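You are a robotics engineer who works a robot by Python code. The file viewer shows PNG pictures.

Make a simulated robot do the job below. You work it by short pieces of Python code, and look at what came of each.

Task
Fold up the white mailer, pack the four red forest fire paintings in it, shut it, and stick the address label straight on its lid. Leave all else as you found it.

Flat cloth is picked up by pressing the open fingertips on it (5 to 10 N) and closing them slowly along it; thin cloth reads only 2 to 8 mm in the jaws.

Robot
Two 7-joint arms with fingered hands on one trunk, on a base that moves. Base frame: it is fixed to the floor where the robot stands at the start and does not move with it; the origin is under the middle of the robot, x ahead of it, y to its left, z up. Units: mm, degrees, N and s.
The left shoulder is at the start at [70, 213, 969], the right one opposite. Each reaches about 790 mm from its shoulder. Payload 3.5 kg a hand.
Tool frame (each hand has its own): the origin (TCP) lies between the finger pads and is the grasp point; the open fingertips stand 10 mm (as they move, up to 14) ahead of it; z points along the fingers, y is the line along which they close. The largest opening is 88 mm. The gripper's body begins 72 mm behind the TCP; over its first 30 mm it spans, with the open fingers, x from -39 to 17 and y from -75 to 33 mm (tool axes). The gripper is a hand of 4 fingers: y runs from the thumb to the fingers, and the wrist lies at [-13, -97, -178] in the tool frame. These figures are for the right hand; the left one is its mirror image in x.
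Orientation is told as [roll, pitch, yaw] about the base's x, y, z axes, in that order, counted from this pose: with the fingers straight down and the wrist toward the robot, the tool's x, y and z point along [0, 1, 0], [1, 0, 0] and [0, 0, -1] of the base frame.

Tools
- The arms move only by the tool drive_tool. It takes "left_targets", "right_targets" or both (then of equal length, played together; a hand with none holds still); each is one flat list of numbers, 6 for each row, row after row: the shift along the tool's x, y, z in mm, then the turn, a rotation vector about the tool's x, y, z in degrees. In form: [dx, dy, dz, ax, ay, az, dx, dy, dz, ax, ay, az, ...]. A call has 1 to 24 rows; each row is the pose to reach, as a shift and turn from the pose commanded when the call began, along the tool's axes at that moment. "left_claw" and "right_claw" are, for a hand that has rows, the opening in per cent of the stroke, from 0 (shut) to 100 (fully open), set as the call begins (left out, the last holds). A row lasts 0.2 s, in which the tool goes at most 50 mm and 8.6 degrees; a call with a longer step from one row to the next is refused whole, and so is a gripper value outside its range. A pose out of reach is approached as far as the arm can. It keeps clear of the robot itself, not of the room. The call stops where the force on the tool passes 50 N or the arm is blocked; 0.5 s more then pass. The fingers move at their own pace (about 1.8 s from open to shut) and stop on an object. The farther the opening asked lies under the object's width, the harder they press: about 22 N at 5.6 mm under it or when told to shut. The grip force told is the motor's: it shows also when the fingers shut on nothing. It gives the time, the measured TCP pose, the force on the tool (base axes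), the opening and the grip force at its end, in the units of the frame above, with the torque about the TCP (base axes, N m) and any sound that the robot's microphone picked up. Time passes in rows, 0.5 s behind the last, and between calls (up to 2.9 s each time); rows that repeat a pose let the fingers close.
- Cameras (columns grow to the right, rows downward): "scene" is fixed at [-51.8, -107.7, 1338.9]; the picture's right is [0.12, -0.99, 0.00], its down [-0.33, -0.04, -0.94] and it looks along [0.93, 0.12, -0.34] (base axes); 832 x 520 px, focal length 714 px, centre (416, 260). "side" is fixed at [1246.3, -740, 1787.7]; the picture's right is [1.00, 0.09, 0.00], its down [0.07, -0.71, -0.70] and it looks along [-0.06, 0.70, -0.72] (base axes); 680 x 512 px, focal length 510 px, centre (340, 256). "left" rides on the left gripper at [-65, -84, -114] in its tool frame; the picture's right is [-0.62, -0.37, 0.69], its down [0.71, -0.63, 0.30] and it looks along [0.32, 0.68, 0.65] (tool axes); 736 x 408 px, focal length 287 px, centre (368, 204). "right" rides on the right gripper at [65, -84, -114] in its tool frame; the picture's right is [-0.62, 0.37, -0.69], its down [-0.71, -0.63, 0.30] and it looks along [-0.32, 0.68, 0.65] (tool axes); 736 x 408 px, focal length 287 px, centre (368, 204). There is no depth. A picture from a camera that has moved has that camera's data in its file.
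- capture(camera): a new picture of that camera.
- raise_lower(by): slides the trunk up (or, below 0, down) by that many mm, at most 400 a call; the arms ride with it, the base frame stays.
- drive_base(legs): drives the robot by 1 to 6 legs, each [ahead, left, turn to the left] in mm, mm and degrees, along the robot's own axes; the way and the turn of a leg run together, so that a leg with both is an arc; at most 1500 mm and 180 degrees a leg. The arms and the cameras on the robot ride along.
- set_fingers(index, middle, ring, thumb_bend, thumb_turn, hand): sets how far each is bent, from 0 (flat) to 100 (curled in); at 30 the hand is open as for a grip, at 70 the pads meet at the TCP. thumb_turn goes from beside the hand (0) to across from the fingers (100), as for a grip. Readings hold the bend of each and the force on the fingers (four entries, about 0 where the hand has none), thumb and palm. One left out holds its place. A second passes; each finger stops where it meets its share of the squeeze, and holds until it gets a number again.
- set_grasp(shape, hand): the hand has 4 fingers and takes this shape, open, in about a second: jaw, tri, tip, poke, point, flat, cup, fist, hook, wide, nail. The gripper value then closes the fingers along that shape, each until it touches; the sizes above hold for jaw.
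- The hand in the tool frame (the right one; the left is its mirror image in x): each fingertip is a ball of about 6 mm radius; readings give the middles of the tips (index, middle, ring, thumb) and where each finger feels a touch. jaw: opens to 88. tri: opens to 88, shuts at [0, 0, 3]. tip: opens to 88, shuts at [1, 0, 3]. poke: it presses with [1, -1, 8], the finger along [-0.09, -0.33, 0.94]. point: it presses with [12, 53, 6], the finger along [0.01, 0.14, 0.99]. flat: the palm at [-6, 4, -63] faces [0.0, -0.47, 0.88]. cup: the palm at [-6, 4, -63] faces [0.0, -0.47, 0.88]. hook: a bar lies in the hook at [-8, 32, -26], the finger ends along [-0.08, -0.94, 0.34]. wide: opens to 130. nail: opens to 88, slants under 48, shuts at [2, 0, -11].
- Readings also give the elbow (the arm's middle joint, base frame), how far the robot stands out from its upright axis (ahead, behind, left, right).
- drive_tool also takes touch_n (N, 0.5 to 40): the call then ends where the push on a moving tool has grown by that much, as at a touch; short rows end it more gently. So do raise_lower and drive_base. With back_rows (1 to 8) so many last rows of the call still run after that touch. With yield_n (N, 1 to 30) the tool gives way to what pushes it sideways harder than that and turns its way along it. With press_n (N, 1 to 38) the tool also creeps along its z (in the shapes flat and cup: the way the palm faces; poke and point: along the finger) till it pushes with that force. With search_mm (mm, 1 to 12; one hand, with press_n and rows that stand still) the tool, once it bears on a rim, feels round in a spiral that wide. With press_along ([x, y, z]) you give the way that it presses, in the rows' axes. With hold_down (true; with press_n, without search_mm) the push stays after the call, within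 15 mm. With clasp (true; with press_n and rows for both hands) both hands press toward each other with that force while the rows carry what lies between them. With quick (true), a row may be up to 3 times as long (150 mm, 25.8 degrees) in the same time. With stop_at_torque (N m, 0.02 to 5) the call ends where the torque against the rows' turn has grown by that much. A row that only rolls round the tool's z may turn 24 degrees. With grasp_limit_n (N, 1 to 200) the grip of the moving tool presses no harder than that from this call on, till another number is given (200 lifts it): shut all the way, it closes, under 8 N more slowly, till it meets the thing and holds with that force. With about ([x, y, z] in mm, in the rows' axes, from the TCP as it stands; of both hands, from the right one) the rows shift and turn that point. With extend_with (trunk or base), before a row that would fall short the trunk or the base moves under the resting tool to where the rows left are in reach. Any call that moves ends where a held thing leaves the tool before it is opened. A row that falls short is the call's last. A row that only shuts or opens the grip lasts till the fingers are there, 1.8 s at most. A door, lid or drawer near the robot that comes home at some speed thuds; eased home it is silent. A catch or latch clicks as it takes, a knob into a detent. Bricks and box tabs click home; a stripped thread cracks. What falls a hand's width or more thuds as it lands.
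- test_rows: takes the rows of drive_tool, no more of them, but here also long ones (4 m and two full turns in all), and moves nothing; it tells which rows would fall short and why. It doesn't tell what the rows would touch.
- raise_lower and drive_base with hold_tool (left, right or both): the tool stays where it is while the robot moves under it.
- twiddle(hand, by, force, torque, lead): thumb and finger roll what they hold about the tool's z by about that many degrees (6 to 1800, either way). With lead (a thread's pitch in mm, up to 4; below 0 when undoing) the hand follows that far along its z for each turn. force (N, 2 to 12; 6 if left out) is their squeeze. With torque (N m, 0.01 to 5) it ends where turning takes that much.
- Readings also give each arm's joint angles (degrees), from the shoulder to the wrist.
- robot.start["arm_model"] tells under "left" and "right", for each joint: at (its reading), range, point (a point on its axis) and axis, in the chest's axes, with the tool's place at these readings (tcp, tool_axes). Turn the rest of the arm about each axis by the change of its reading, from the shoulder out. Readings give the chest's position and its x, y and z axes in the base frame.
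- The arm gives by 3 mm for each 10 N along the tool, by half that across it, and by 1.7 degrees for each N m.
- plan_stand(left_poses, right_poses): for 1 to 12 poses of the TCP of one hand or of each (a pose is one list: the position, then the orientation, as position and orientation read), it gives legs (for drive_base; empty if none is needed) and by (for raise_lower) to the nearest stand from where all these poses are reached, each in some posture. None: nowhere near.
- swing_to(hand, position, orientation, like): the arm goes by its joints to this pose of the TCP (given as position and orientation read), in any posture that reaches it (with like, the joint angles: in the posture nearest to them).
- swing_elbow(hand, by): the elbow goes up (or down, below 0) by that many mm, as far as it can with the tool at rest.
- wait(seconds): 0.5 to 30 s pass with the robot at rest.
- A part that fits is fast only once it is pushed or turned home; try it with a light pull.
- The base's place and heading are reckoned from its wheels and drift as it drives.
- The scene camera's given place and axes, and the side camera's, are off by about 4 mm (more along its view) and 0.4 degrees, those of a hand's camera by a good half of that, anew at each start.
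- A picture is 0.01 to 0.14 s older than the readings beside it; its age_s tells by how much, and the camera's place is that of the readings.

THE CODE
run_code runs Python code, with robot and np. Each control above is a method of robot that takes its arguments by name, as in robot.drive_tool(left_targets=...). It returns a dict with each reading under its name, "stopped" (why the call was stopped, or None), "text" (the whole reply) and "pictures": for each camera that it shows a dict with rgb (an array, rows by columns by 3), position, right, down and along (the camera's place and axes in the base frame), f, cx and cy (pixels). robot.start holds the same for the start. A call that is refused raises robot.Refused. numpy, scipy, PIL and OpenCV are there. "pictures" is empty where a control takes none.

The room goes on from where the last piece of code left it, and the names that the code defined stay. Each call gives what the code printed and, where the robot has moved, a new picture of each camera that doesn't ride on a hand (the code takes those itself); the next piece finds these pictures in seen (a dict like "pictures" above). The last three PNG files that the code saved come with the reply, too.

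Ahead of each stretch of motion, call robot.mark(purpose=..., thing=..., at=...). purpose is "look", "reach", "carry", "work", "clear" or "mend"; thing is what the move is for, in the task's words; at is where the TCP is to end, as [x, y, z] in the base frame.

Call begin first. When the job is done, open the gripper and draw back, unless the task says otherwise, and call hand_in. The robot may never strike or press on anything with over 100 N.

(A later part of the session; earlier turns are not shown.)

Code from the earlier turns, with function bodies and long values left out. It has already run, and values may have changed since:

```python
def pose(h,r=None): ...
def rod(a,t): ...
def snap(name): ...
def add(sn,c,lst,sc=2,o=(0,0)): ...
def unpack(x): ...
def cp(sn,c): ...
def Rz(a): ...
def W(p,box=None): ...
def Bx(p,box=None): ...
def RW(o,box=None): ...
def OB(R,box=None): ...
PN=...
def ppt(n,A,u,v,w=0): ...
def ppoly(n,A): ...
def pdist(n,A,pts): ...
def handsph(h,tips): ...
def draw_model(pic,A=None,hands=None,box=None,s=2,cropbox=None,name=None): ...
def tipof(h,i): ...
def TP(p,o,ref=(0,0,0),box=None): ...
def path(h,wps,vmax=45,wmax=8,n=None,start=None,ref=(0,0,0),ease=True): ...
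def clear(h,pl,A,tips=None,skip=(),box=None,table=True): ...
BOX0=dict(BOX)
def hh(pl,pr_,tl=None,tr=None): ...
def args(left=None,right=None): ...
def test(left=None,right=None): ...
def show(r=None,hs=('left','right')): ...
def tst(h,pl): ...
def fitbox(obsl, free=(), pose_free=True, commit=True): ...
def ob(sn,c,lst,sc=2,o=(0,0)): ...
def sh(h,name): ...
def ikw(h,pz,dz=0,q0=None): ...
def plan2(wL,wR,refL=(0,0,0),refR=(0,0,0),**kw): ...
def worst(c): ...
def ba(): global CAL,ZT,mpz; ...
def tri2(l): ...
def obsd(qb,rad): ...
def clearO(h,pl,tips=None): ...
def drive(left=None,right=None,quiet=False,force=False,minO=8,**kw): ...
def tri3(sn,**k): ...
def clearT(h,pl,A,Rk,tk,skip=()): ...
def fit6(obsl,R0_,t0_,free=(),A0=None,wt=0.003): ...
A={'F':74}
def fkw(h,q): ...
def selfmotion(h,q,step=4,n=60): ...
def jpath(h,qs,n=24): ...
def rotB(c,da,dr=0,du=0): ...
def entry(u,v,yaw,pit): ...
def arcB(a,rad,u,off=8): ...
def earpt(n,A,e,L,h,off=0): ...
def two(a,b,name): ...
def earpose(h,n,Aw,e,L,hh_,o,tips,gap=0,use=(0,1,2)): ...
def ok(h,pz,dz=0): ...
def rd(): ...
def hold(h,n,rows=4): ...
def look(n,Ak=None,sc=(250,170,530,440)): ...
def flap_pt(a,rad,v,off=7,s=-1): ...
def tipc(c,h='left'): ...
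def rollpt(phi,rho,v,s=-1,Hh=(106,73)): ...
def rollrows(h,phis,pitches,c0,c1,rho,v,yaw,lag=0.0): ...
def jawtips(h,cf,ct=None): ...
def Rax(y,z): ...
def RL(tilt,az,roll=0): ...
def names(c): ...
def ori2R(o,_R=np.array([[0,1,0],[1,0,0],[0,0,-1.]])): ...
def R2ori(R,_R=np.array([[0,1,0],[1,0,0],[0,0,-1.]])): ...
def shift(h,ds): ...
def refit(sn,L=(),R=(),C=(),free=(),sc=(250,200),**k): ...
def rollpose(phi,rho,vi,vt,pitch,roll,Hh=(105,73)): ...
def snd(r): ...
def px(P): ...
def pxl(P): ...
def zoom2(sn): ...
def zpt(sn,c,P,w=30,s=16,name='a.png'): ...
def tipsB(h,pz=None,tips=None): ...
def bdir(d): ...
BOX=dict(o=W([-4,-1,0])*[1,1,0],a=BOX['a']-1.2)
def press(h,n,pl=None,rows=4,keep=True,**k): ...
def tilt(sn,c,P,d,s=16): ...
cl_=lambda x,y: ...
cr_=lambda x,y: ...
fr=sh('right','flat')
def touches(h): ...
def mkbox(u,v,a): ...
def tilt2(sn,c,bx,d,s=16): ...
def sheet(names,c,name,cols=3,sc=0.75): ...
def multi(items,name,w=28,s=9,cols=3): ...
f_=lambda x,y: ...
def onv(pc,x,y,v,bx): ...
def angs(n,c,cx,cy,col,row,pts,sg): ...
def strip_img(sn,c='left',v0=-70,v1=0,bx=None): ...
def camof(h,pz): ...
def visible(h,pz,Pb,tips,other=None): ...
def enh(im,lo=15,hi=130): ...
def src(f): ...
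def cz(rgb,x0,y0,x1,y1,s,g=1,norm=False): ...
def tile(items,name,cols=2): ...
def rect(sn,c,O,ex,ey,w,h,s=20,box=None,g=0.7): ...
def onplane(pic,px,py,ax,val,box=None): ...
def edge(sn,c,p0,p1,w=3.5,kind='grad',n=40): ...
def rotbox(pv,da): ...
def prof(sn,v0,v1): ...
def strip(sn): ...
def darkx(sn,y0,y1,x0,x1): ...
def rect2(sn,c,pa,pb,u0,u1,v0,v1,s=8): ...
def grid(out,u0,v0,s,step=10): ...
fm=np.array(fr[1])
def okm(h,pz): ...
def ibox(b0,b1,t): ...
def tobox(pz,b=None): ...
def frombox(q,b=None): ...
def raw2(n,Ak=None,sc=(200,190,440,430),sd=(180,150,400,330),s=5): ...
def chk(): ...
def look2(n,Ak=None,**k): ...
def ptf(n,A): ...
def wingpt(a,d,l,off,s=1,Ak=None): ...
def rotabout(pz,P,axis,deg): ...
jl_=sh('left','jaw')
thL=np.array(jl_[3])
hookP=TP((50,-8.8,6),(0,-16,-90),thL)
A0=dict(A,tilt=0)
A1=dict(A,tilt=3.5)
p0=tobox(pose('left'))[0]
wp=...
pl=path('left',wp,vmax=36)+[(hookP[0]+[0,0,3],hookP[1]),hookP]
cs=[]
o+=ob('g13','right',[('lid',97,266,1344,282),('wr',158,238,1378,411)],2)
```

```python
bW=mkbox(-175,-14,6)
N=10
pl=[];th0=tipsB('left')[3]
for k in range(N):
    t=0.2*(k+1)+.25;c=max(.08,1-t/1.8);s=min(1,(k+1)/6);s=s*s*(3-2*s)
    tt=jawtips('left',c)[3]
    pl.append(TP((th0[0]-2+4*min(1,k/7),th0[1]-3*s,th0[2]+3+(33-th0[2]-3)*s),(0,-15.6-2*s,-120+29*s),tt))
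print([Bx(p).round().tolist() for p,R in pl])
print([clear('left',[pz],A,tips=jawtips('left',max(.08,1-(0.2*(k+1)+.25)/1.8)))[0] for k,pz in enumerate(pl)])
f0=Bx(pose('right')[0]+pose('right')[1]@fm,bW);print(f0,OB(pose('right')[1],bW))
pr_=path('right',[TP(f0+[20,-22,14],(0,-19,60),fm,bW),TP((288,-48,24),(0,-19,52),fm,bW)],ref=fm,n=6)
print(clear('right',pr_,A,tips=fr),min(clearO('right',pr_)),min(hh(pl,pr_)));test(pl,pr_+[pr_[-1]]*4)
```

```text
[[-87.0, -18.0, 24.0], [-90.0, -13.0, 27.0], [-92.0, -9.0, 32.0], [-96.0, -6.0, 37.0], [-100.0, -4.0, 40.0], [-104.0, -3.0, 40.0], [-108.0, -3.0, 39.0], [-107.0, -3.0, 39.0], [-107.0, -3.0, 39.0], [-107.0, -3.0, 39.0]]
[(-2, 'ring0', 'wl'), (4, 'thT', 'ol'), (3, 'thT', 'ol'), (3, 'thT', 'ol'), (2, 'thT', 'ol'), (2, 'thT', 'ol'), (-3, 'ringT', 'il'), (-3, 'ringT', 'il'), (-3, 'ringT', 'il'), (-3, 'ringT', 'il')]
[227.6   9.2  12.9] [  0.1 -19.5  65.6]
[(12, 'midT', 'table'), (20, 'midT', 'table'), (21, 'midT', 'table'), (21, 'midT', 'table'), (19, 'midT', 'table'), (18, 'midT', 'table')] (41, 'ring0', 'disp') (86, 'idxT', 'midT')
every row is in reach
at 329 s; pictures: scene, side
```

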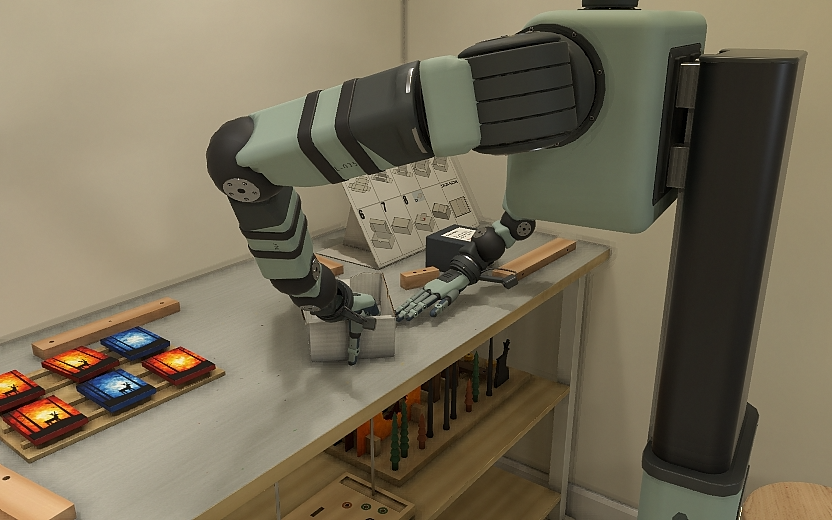

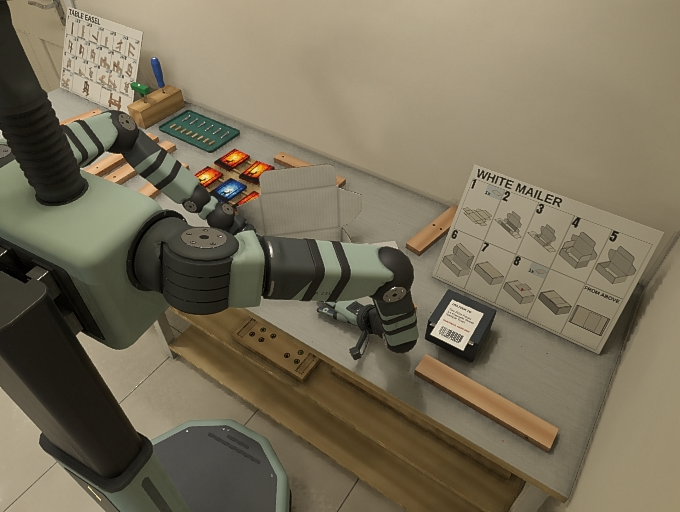

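```python
robot.mark(purpose='mend',thing='white mailer, dragged out of place',at=pl[-1][0].tolist())
r=drive(left=pl,right=pr_,left_claw=0);print(r['left_fingertips'],tipsB('left'))
look2('g14',sc=(260,220,480,400),sd=(220,130,480,330))
```

```text
t 332.6 stopped None {}
left tcp [-110.3   -2.9   36.2] ori [ -0.4 -17.7 -91. ] F [ 0.4 -0.3  0.9] w 39.4 ff [0.1, 0.1, 0.2, 0.0, 0.0, 0.1] 
   idx [-64.4  -8.7  48. ] th [-130.5   -3.5   27. ] q [  74   26   45  101  -20   27 -100]
right tcp [  60.  -251.6  -18.2] ori [  0.1 -18.5  18.3] F [-1.5  0.5  0. ] w 0.0 ff [0.1, 0.1, 0.0, 0.1, 0.1, 0.0] 
   idx [  28.5 -187.6   27. ] th [  17.9 -231.6   35.2] q [  72   56   13   85  -54  -16 -109]
{'left_mean force': [0.35, -0.08, 0.25], 'left_touch': [None, None, [23.3, 4.0, -1.5], None], 'right_mean force': [0.12, -0.07, 0.09], "left joints allow a turn about the tool's z of": [140.0, -160.0], "right joints allow a turn about the tool's z of": [110.0, -130.0], 'stops so far': 1}
[[-5.0, 47.4, 2.7], [8.9, 14.8, 3.6], [22.6, 9.7, 1.3], [-0.9, -22.1, 2.6]] [[ -64.4   -8.7   48. ]
 [ -94.9    5.7   37.2]
 [-100.2   19.5   37.7]
 [-130.5   -3.5   27. ]]
at 333 s; pictures: scene, side, a.png, c.png, b.png
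```

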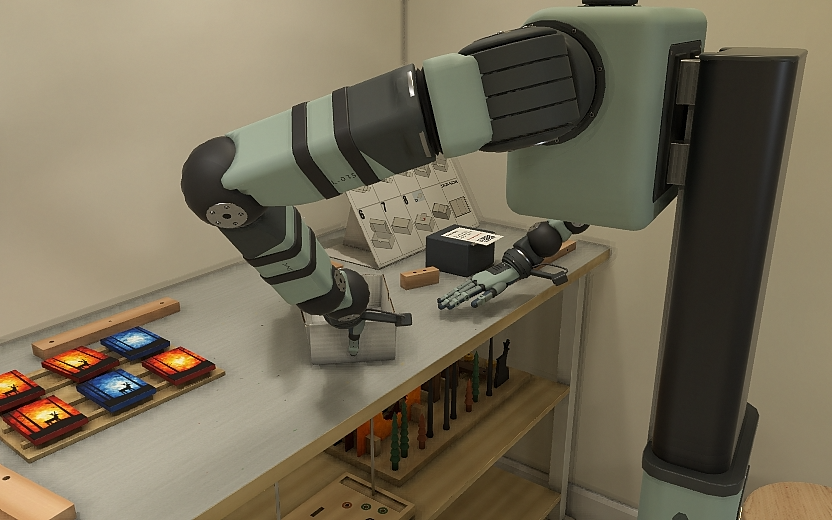

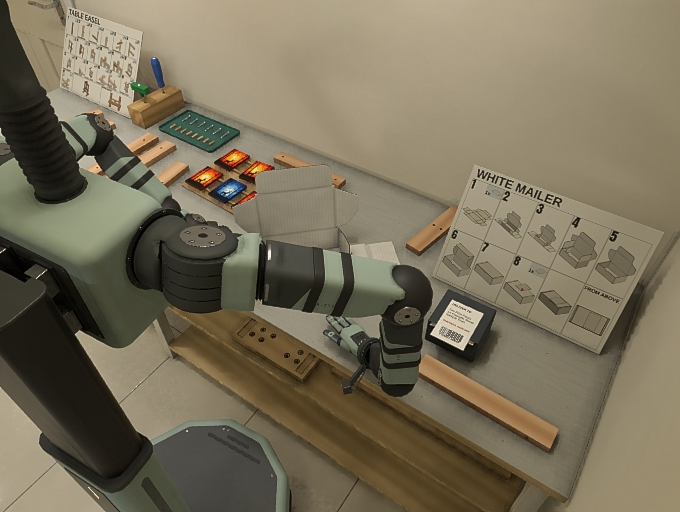

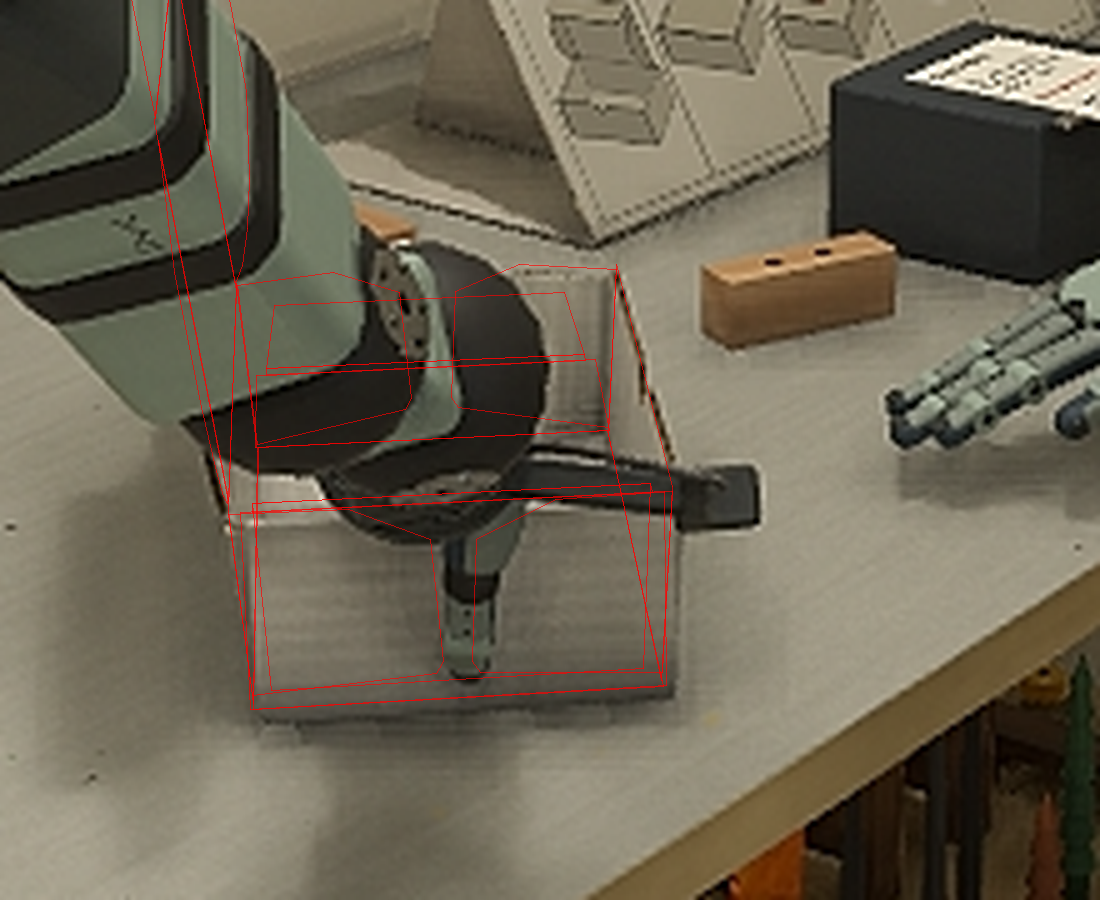

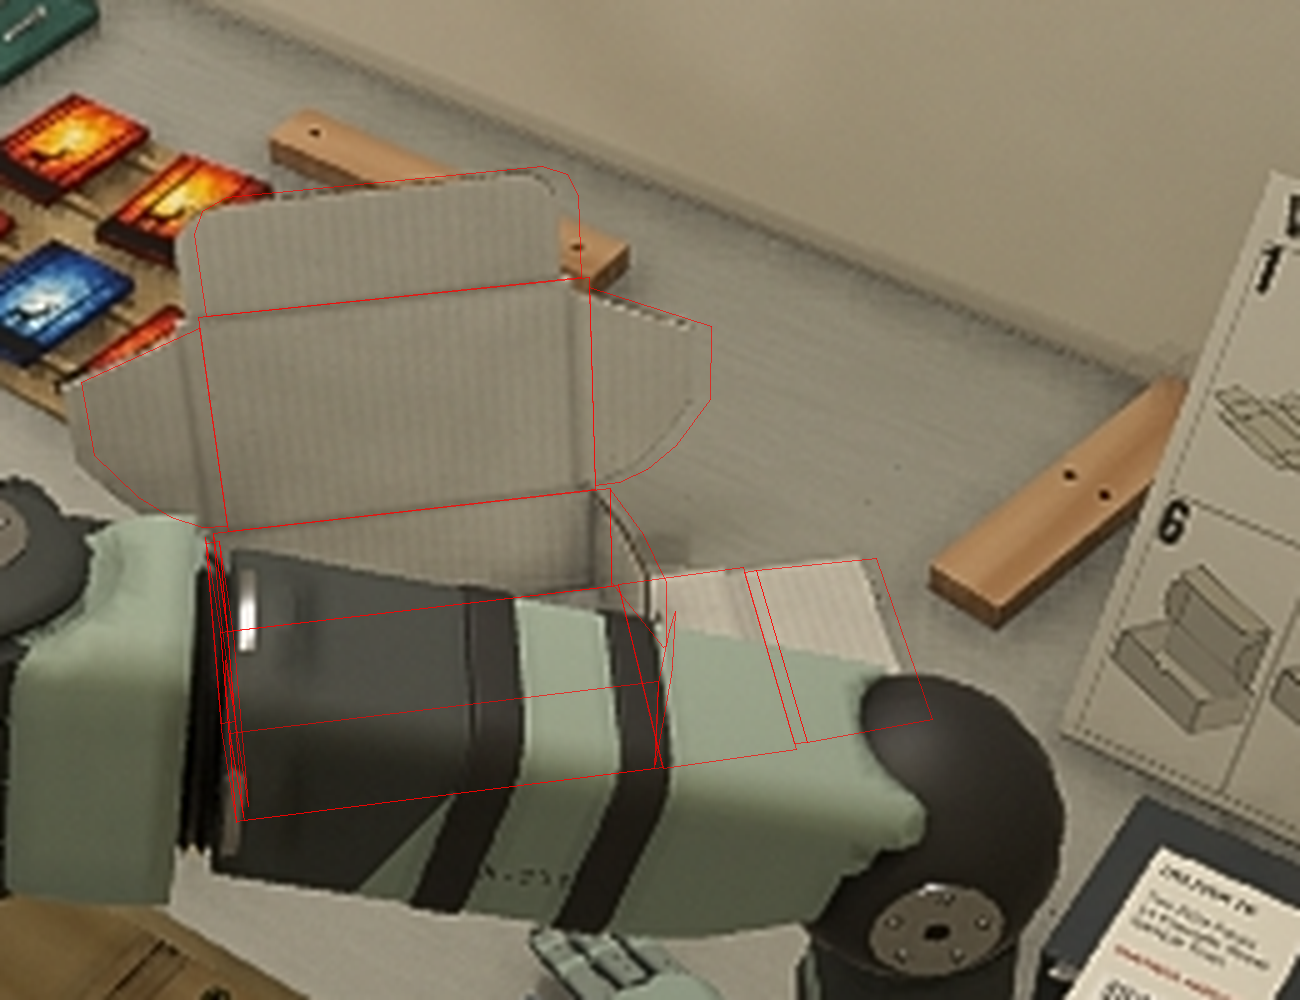

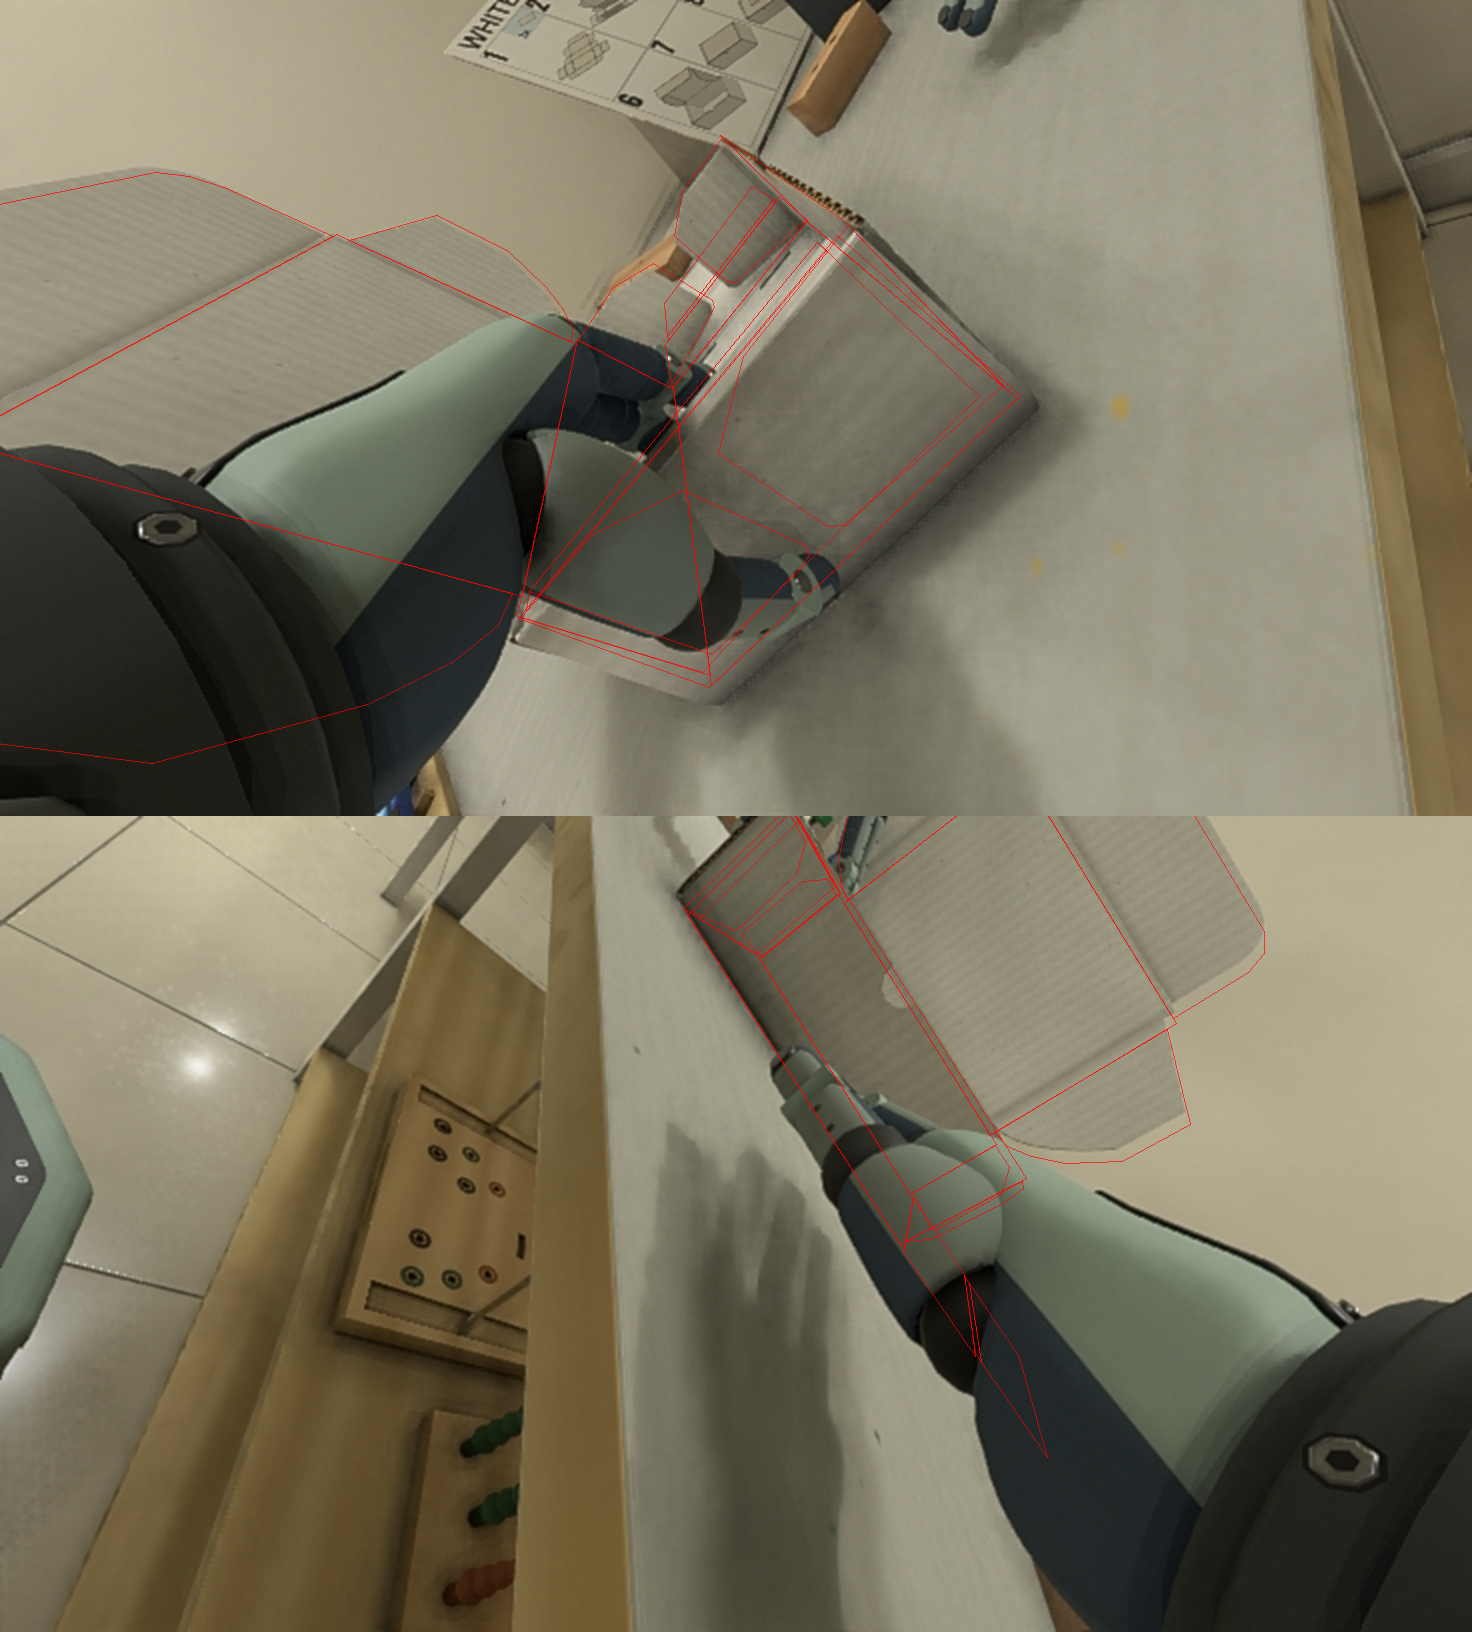

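```python
r=drive(left=[pose('left')],left_claw=0);print(r['left_fingertips'],tipsB('left'))
snap('g15');raw2('g15',A,sc=(260,220,480,400),sd=(220,130,480,330))
```

```text
t 333.9 stopped None {}
left tcp [-110.3   -2.9   35.7] ori [ -0.4 -17.6 -91. ] F [ 0.1 -0.1 -0.8] w 28.8 ff [4.5, 6.8, 0.0, 0.0, 10.5, 0.1] 
   idx [-78.4  -7.8  39.5] th [-110.2   -5.3   36.8] q [  74   26   45  101  -20   27 -100]
{'left_mean force': [0.08, -0.38, -0.09], 'left_touch': [[-9.8, 23.7, -33.6], [8.7, 9.8, 2.1], None, [-2.0, 4.0, 0.1]], 'right_mean force': [-0.04, 0.38, 0.23], "left joints allow a turn about the tool's z of": [140.0, -160.0], 'stops so far': 1}
[[-4.3, 31.7, 6.1], [10.1, 12.7, 2.4], [22.6, 23.5, -0.3], [-2.4, 0.5, -1.0]] [[ -78.4   -7.8   39.5]
 [ -97.3    7.    37.1]
 [ -87.6   19.3   42.9]
 [-110.2   -5.3   36.8]]
at 334 s; pictures: scene, side, a.png, c.png
```

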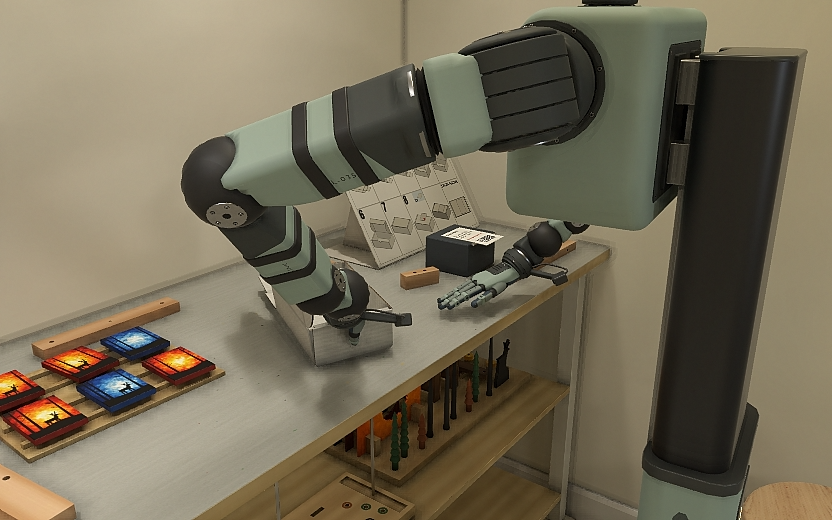

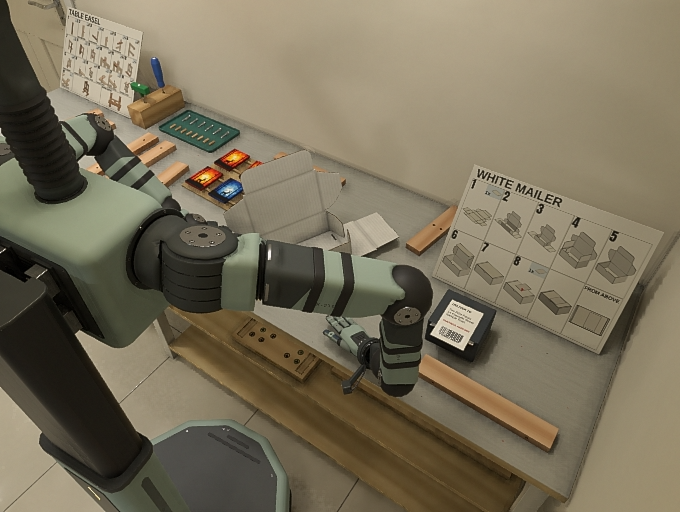

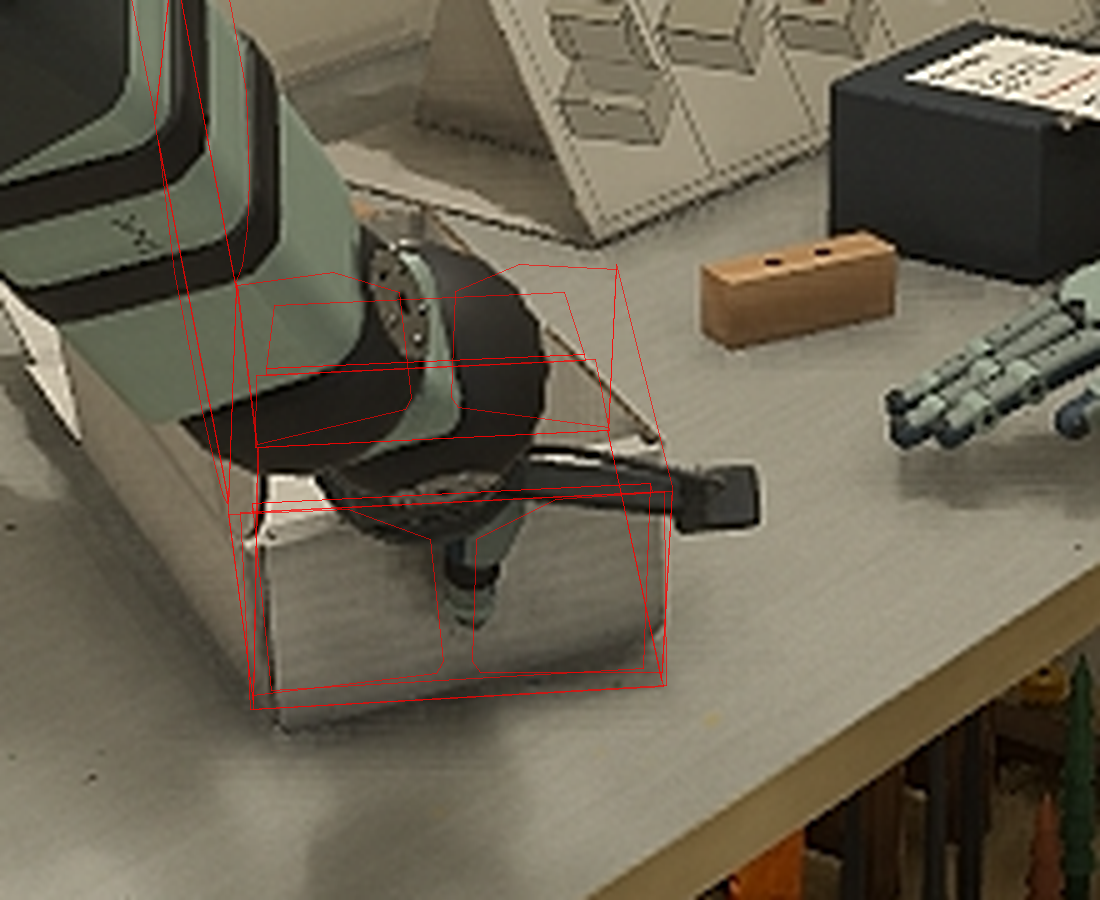

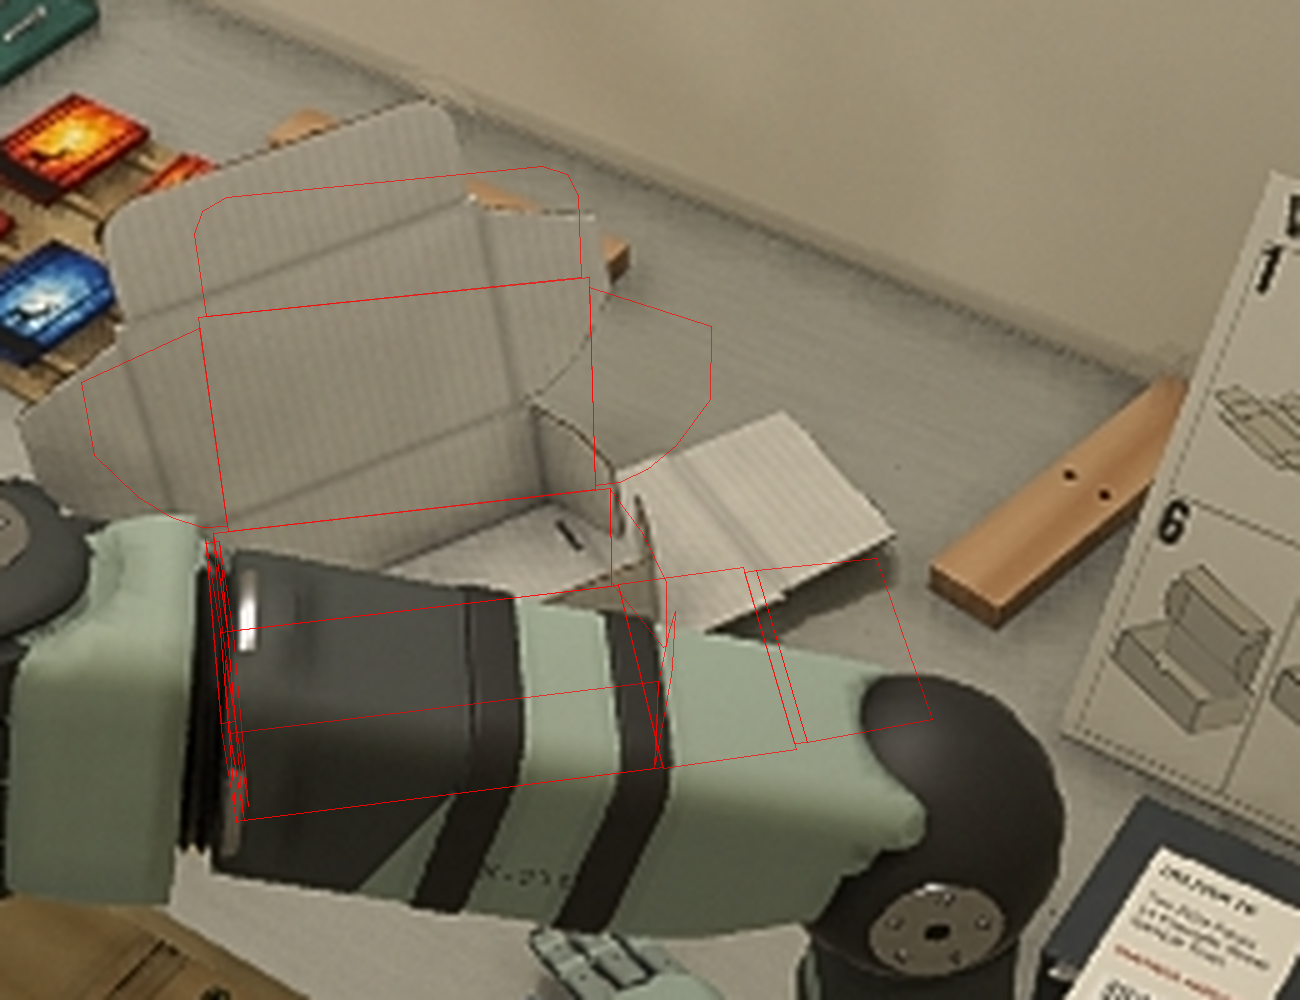

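```python
def ptf(n,A):
    par,hp,ax,_=PN[n]
    if par is None:
        Ri=rod(np.array([0,-1.,0]),np.radians(A.get('tilt',0)))@rod(np.array([1.,0,0]),np.radians(A.get('roll',0)));p=np.array([-110.,0,-1]);return Ri,p-Ri@p+[0,0,A.get('z',0)]
    R,t=ptf(par,A);p=np.array([*hp,0.]);Ri=rod(np.array([*ax,0.]),np.radians(A.get(n,0)))
    return R@Ri,t+R@(p-Ri@p)
rotbox((-105,0),15);A.update(tilt=5,roll=-5,z=6)
o=ob('g15','scene',[('ol',-109,68,281,728),('ol',-109,-68,662,628),('F',-105,-137,662,440),('ol',-178.7,68,256,545)],5,(260,220))
o+=ob('g15','side',[('lid',-97,266,119,324),('lid',97,266,470,198),('wr',158,238,594,215),('wl',-158,238,17,410),('ir',252.3,61,781,410),('ir',252.3,-61,895,536),('B',105,136,533,399)],5,(220,130))
fitbox(o,free=('tilt','roll','z','lid','or'))
look2('g15',sc=(230,220,480,400),sd=(200,130,480,330));print(ppoly('base',A).round(1))
```

```text
box in BOX0 [-47.8  93.9   0. ] 57.8 {'tilt': np.float64(3.6), 'roll': np.float64(-3.6), 'z': np.float64(3.8), 'lid': np.float64(-6.0), 'or': np.float64(1.5)} res [-0.7  0.6  0.5  0.2 -0.7 -0.1  0.5 -0.8 -0.6 -0.3  0.5 -0.9  0.3 -0.3 -0.1  1.4  0.1  0.5 -0.1 -0.5 -0.2  1.4]
[[-109.3  -66.8    9.1]
 [ 108.2  -66.8   22.7]
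 [ 108.8   66.9   14.4]
 [-108.8   66.9    0.7]]
at 334 s; pictures: a.png, c.png, b.png
```

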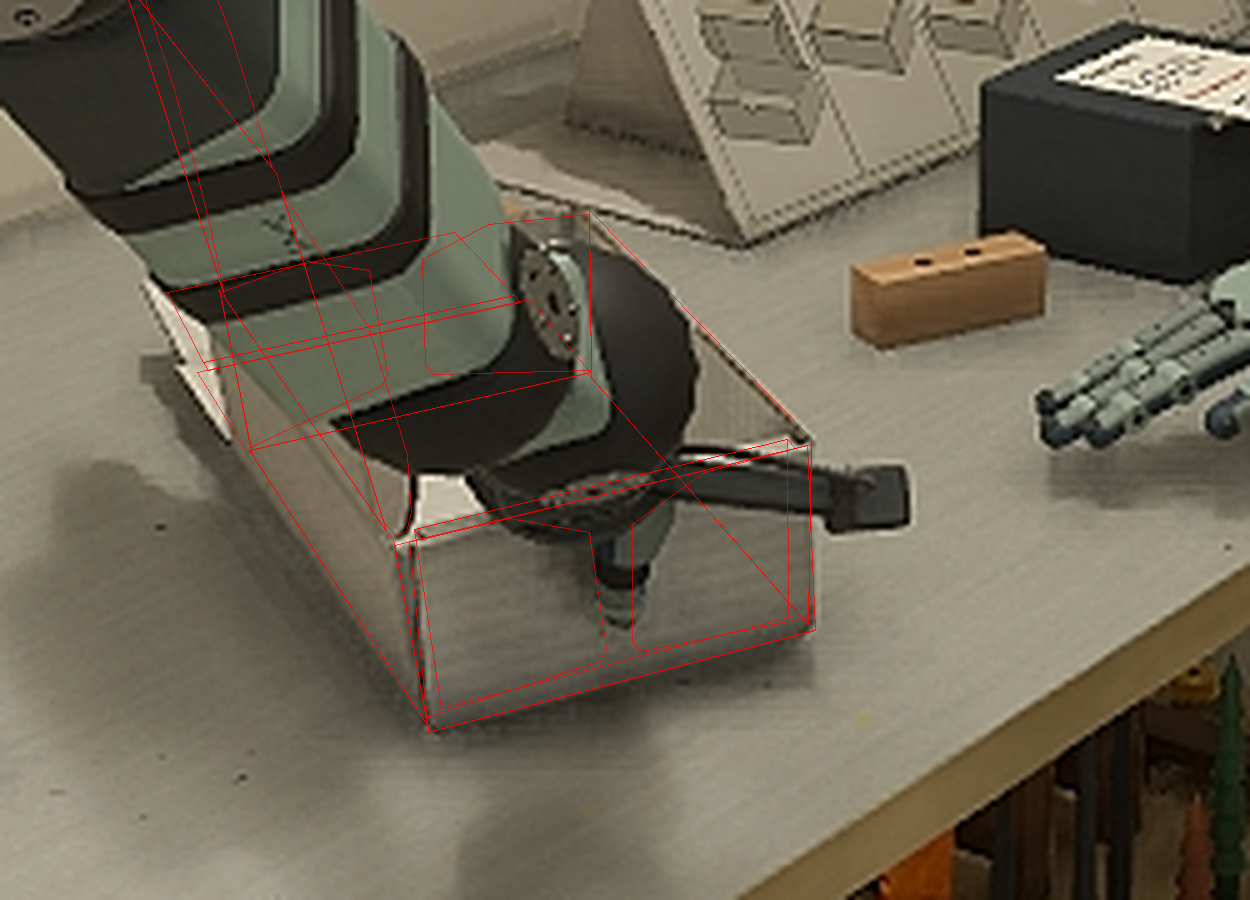

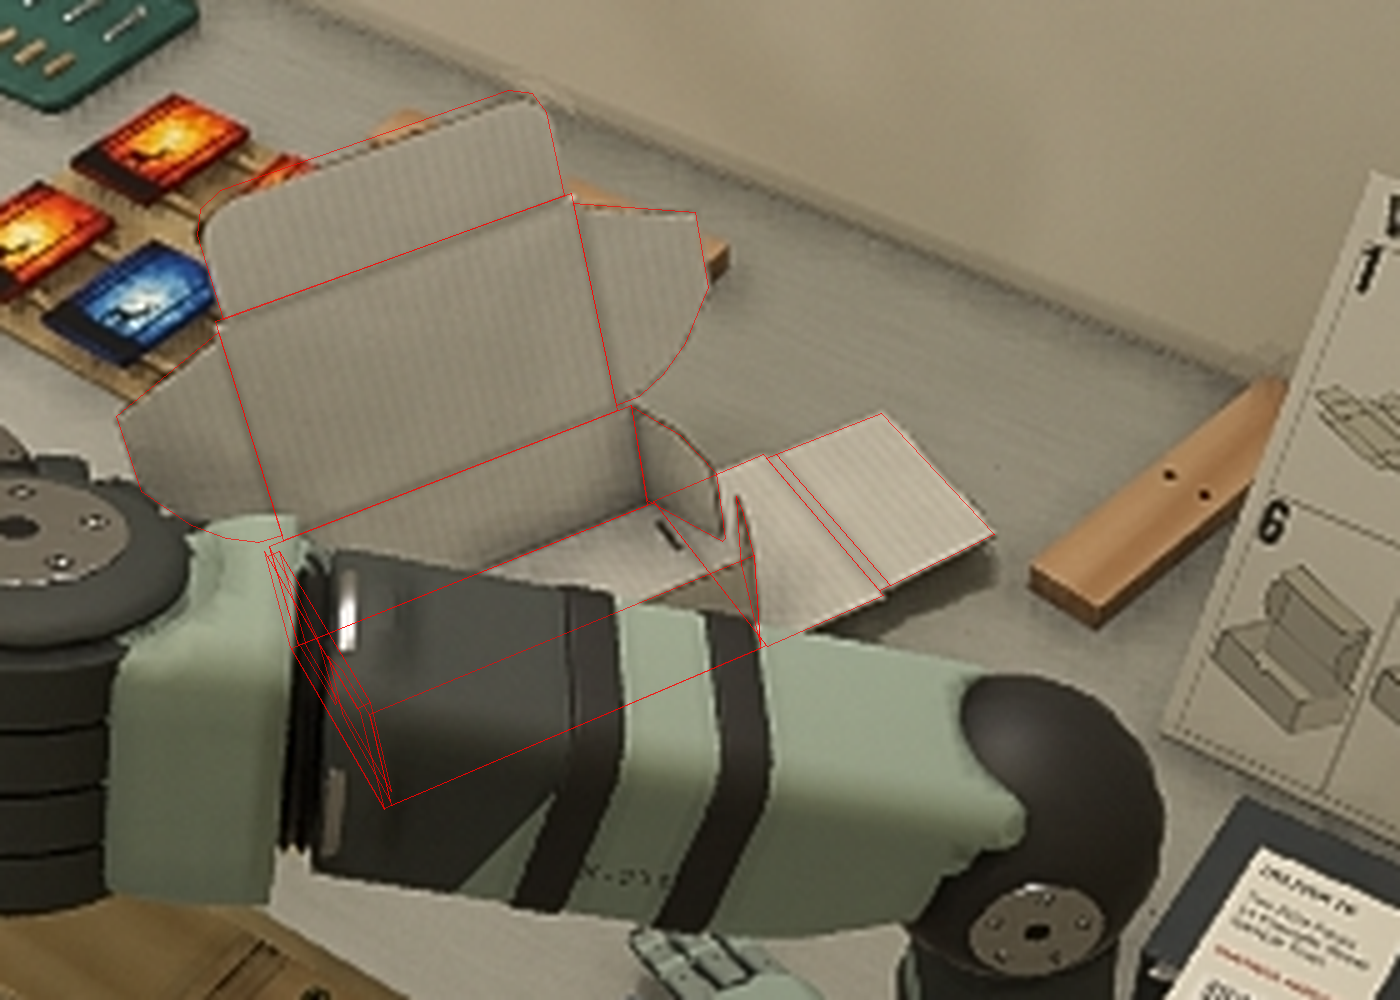

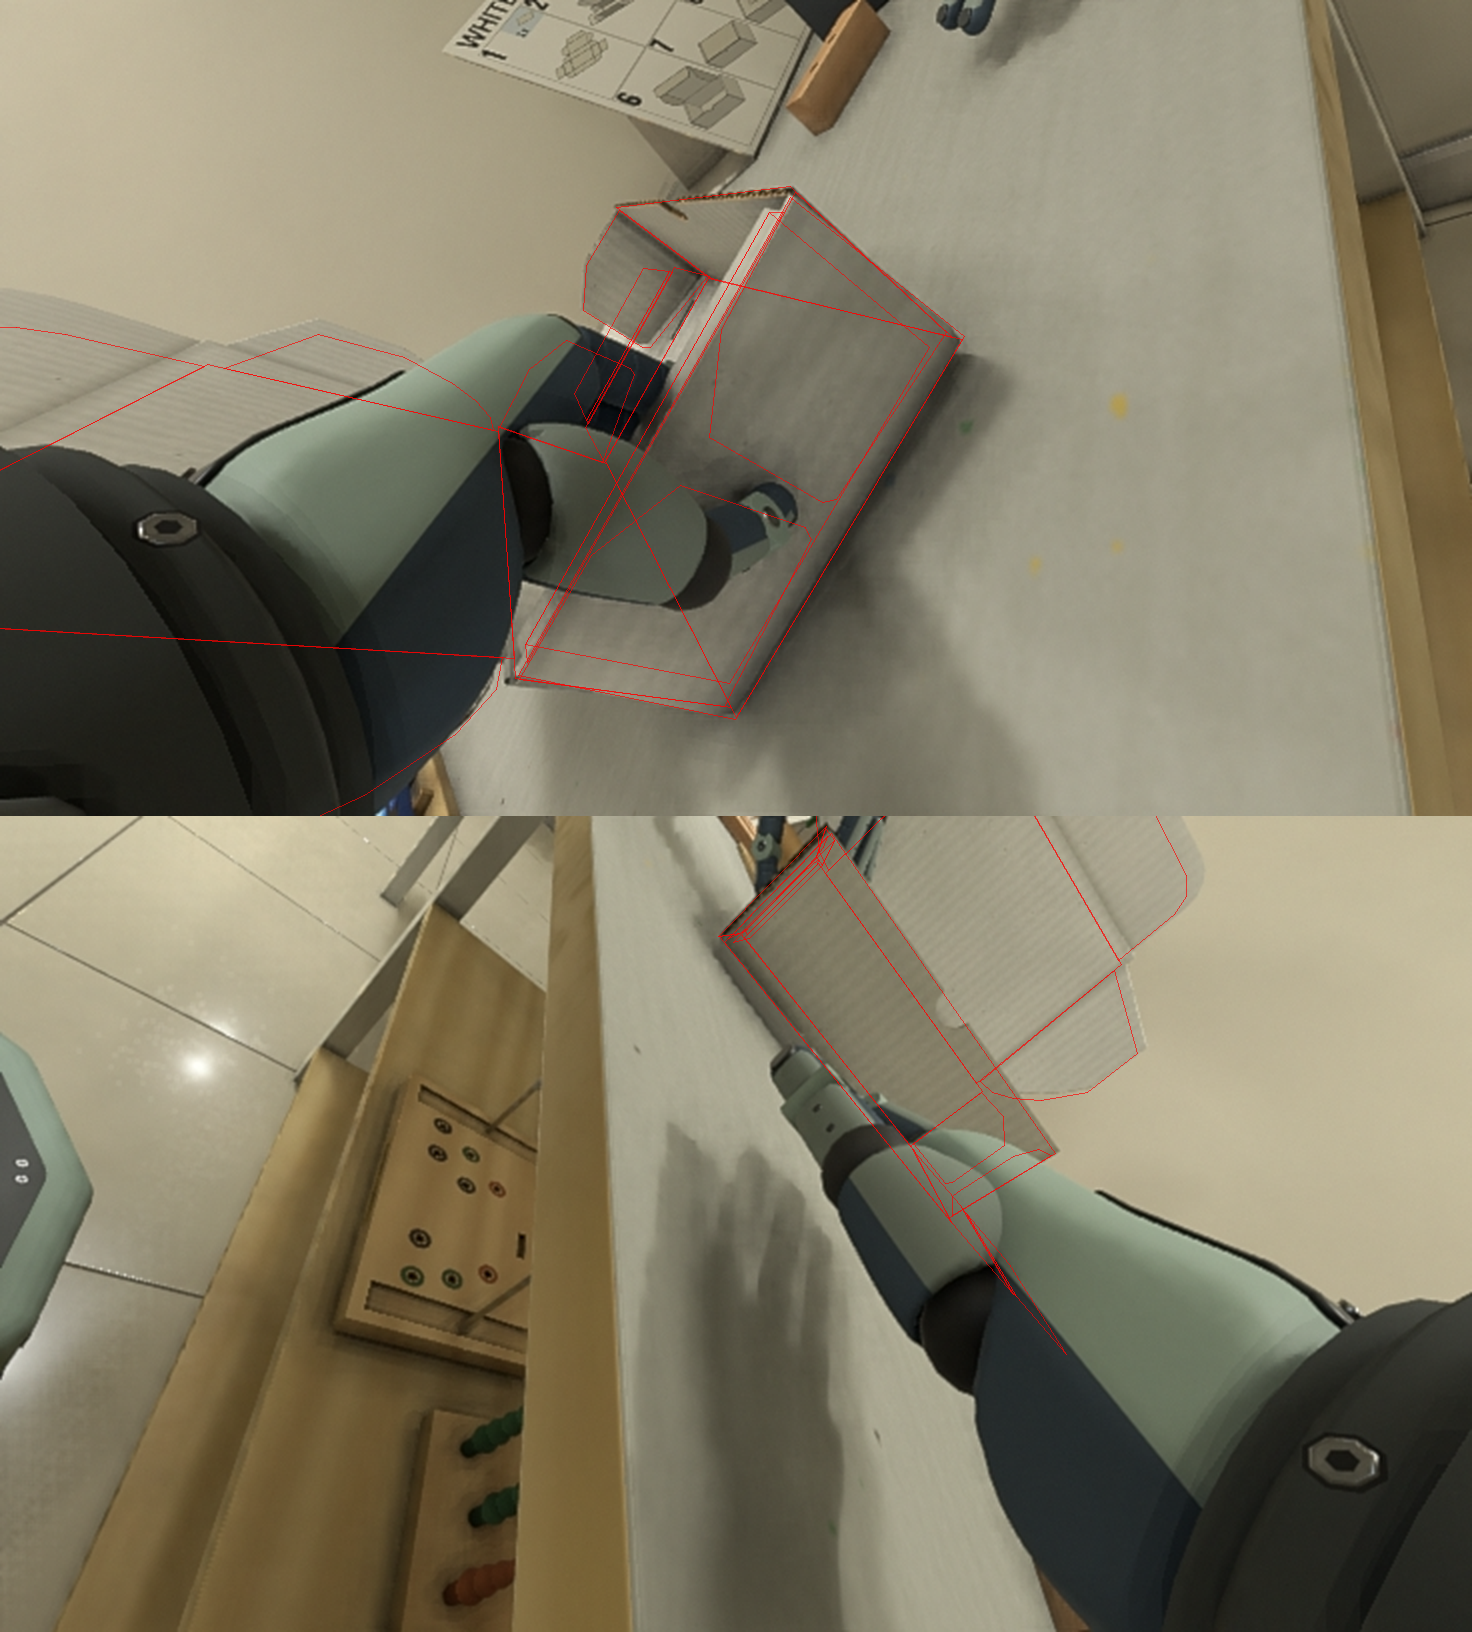

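```python
def Tbox(b,Ak):
    R,t=ptf('base',Ak);return W(t+[0,0,1],b),Rz(b['a'])@R
def relpose(pz,T): return T[1].T@(pz[0]-T[0]),T[1].T@pz[1]
def abspose(q,T): return T[0]+T[1]@q[0],T[1]@q[1]
rel=relpose(pose('left'),Tbox(BOX,A));b0=dict(BOX);A_0=dict(A)
P0=W([-105,0,0],b0)*[1,1,0];P1=W([-105,0,0],bW)*[1,1,0]
N=13;pl=[];st=[]
for k in range(N):
    t=(k+1)/N;s=(1-np.cos(np.pi*t))/2;s2=(1-np.cos(np.pi*min(1,t*1.15)))/2;e=min(1,t*3)
    a=b0['a']+(bW['a']-b0['a'])*s;P=P0+(P1-P0)*s2;b=dict(o=P+Rz(a)@[105,0,0],a=a)
    Ak=dict(A,tilt=A_0['tilt']+(8-A_0['tilt'])*e,roll=A_0['roll']*(1-e),z=A_0['z']+7*np.sin(np.pi*min(1,t*1.05))**.5*(t<.95)-2*t)
    pl.append(abspose(rel,Tbox(b,Ak)));st.append((b,Ak))
for (b,Ak),pz in zip(st,pl):
    pts=np.vstack([W(ppoly(n,Ak),b) for n in('base','or','ir')]);d=obsd(Bx(pts,BOX0),np.zeros(len(pts)))
    print(round(b['a']-BOX0['a']),round(Ak['z'],1),Bx(W(ppoly('ir',Ak)[1],b),BOX0).round(),d[0],d[2],clear('right',[pose('right')],Ak,box=b,table=False)[0])
print(tst('left',pl),okm('left',pl[-1]),min(clearO('left',pl)))
```

```text
57 7.2 [137. 270.  44.] 30 bar1 (134, 'midT', 'base')
55 8.4 [137. 258.  51.] 40 bar1 (138, 'midT', 'F')
51 9.2 [136. 238.  57.] 57 bar1 (141, 'midT', 'base')
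47 9.7 [134. 212.  63.] 82 bar1 (143, 'midT', 'F')
41 9.9 [130. 179.  65.] 101 block (138, 'midT', 'or')
35 9.9 [124. 141.  65.] 89 block (127, 'midT', 'or')
29 9.7 [115. 101.  65.] 86 block (109, 'midT', 'or')
23 9.2 [104.  61.  64.] 102 rack (88, 'ringT', 'ir')
17 8.5 [93. 24. 64.] 103 rack (65, 'ringT', 'ir')
13 7.6 [84. -7. 63.] 104 rack (52, 'midT', 'ir')
9 6.2 [ 79. -30.  61.] 104 rack (46, 'idxT', 'ir')
7 4.2 [ 78. -44.  59.] 103 rack (41, 'idxT', 'ir')
6 1.8 [ 78. -49.  57.] 103 rack (39, 'idxT', 'ir')
every row is in reach ([83, 29, 13, 71, -48, -43, -109], 0, 36) (137, 'ringT', 'rack')
at 334 s; pictures: scene, side
```

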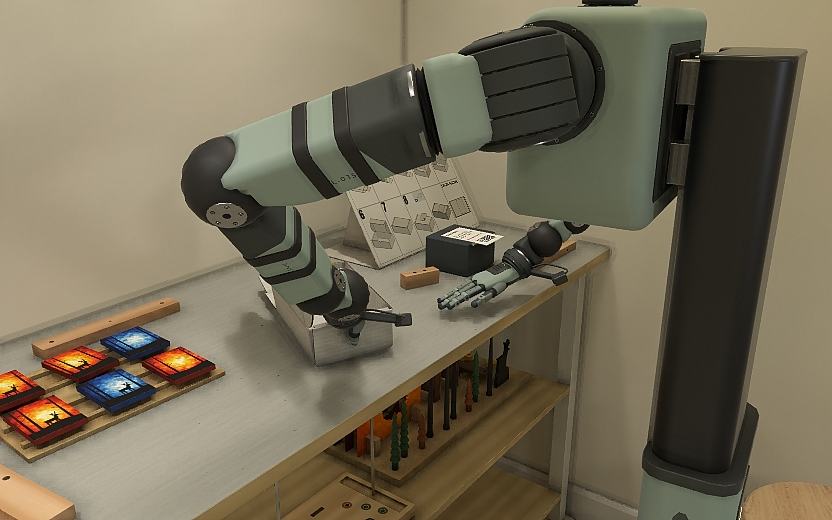

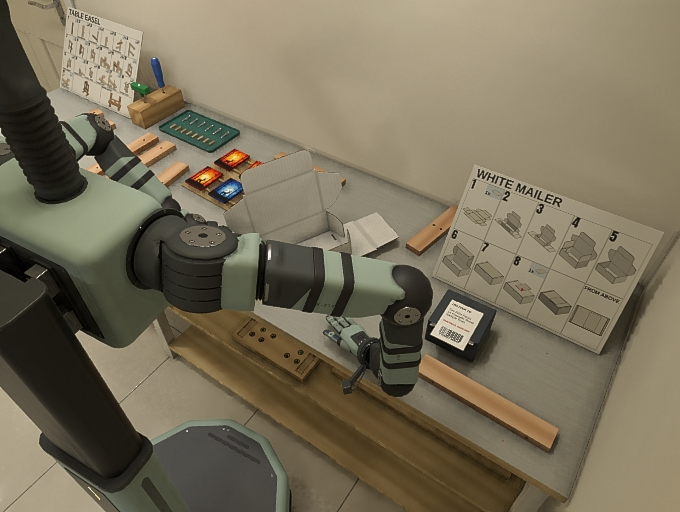

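```python
robot.mark(purpose='mend',thing='white mailer, back to its working place',at=pl[-1][0].tolist())
r=drive(left=pl);print(r['left_fingertips'])
if not r['stopped']: BOX.update(st[-1][0]);A.update(st[-1][1])
look2('g16')
```

```text
t 337.1 stopped None {}
left tcp [-229.7  143.3   33.7] ori [   4.7  -20.6 -161.8] F [-0.4 -0.5 -1.4] w 23.0 ff [2.2, 12.1, 0.0, 0.0, 14.6, 0.0] 
   idx [-224.7  114.1   38.2] th [-231.5  142.7   32.1] q [  84   35   24   77  -29  -47 -122]
{'left_touch': [[-10.0, 24.7, -32.0], [6.6, 8.9, 2.7], None, [-1.2, 3.2, 1.1]], "left joints allow a turn about the tool's z of": [100.0, -360.0], 'stops so far': 1}
[[-4.9, 29.1, 5.7], [9.1, 12.1, 3.0], [23.4, 19.5, -0.5], [-2.0, -0.5, 1.3]]
at 337 s; pictures: scene, side, a.png, c.png, b.png
```

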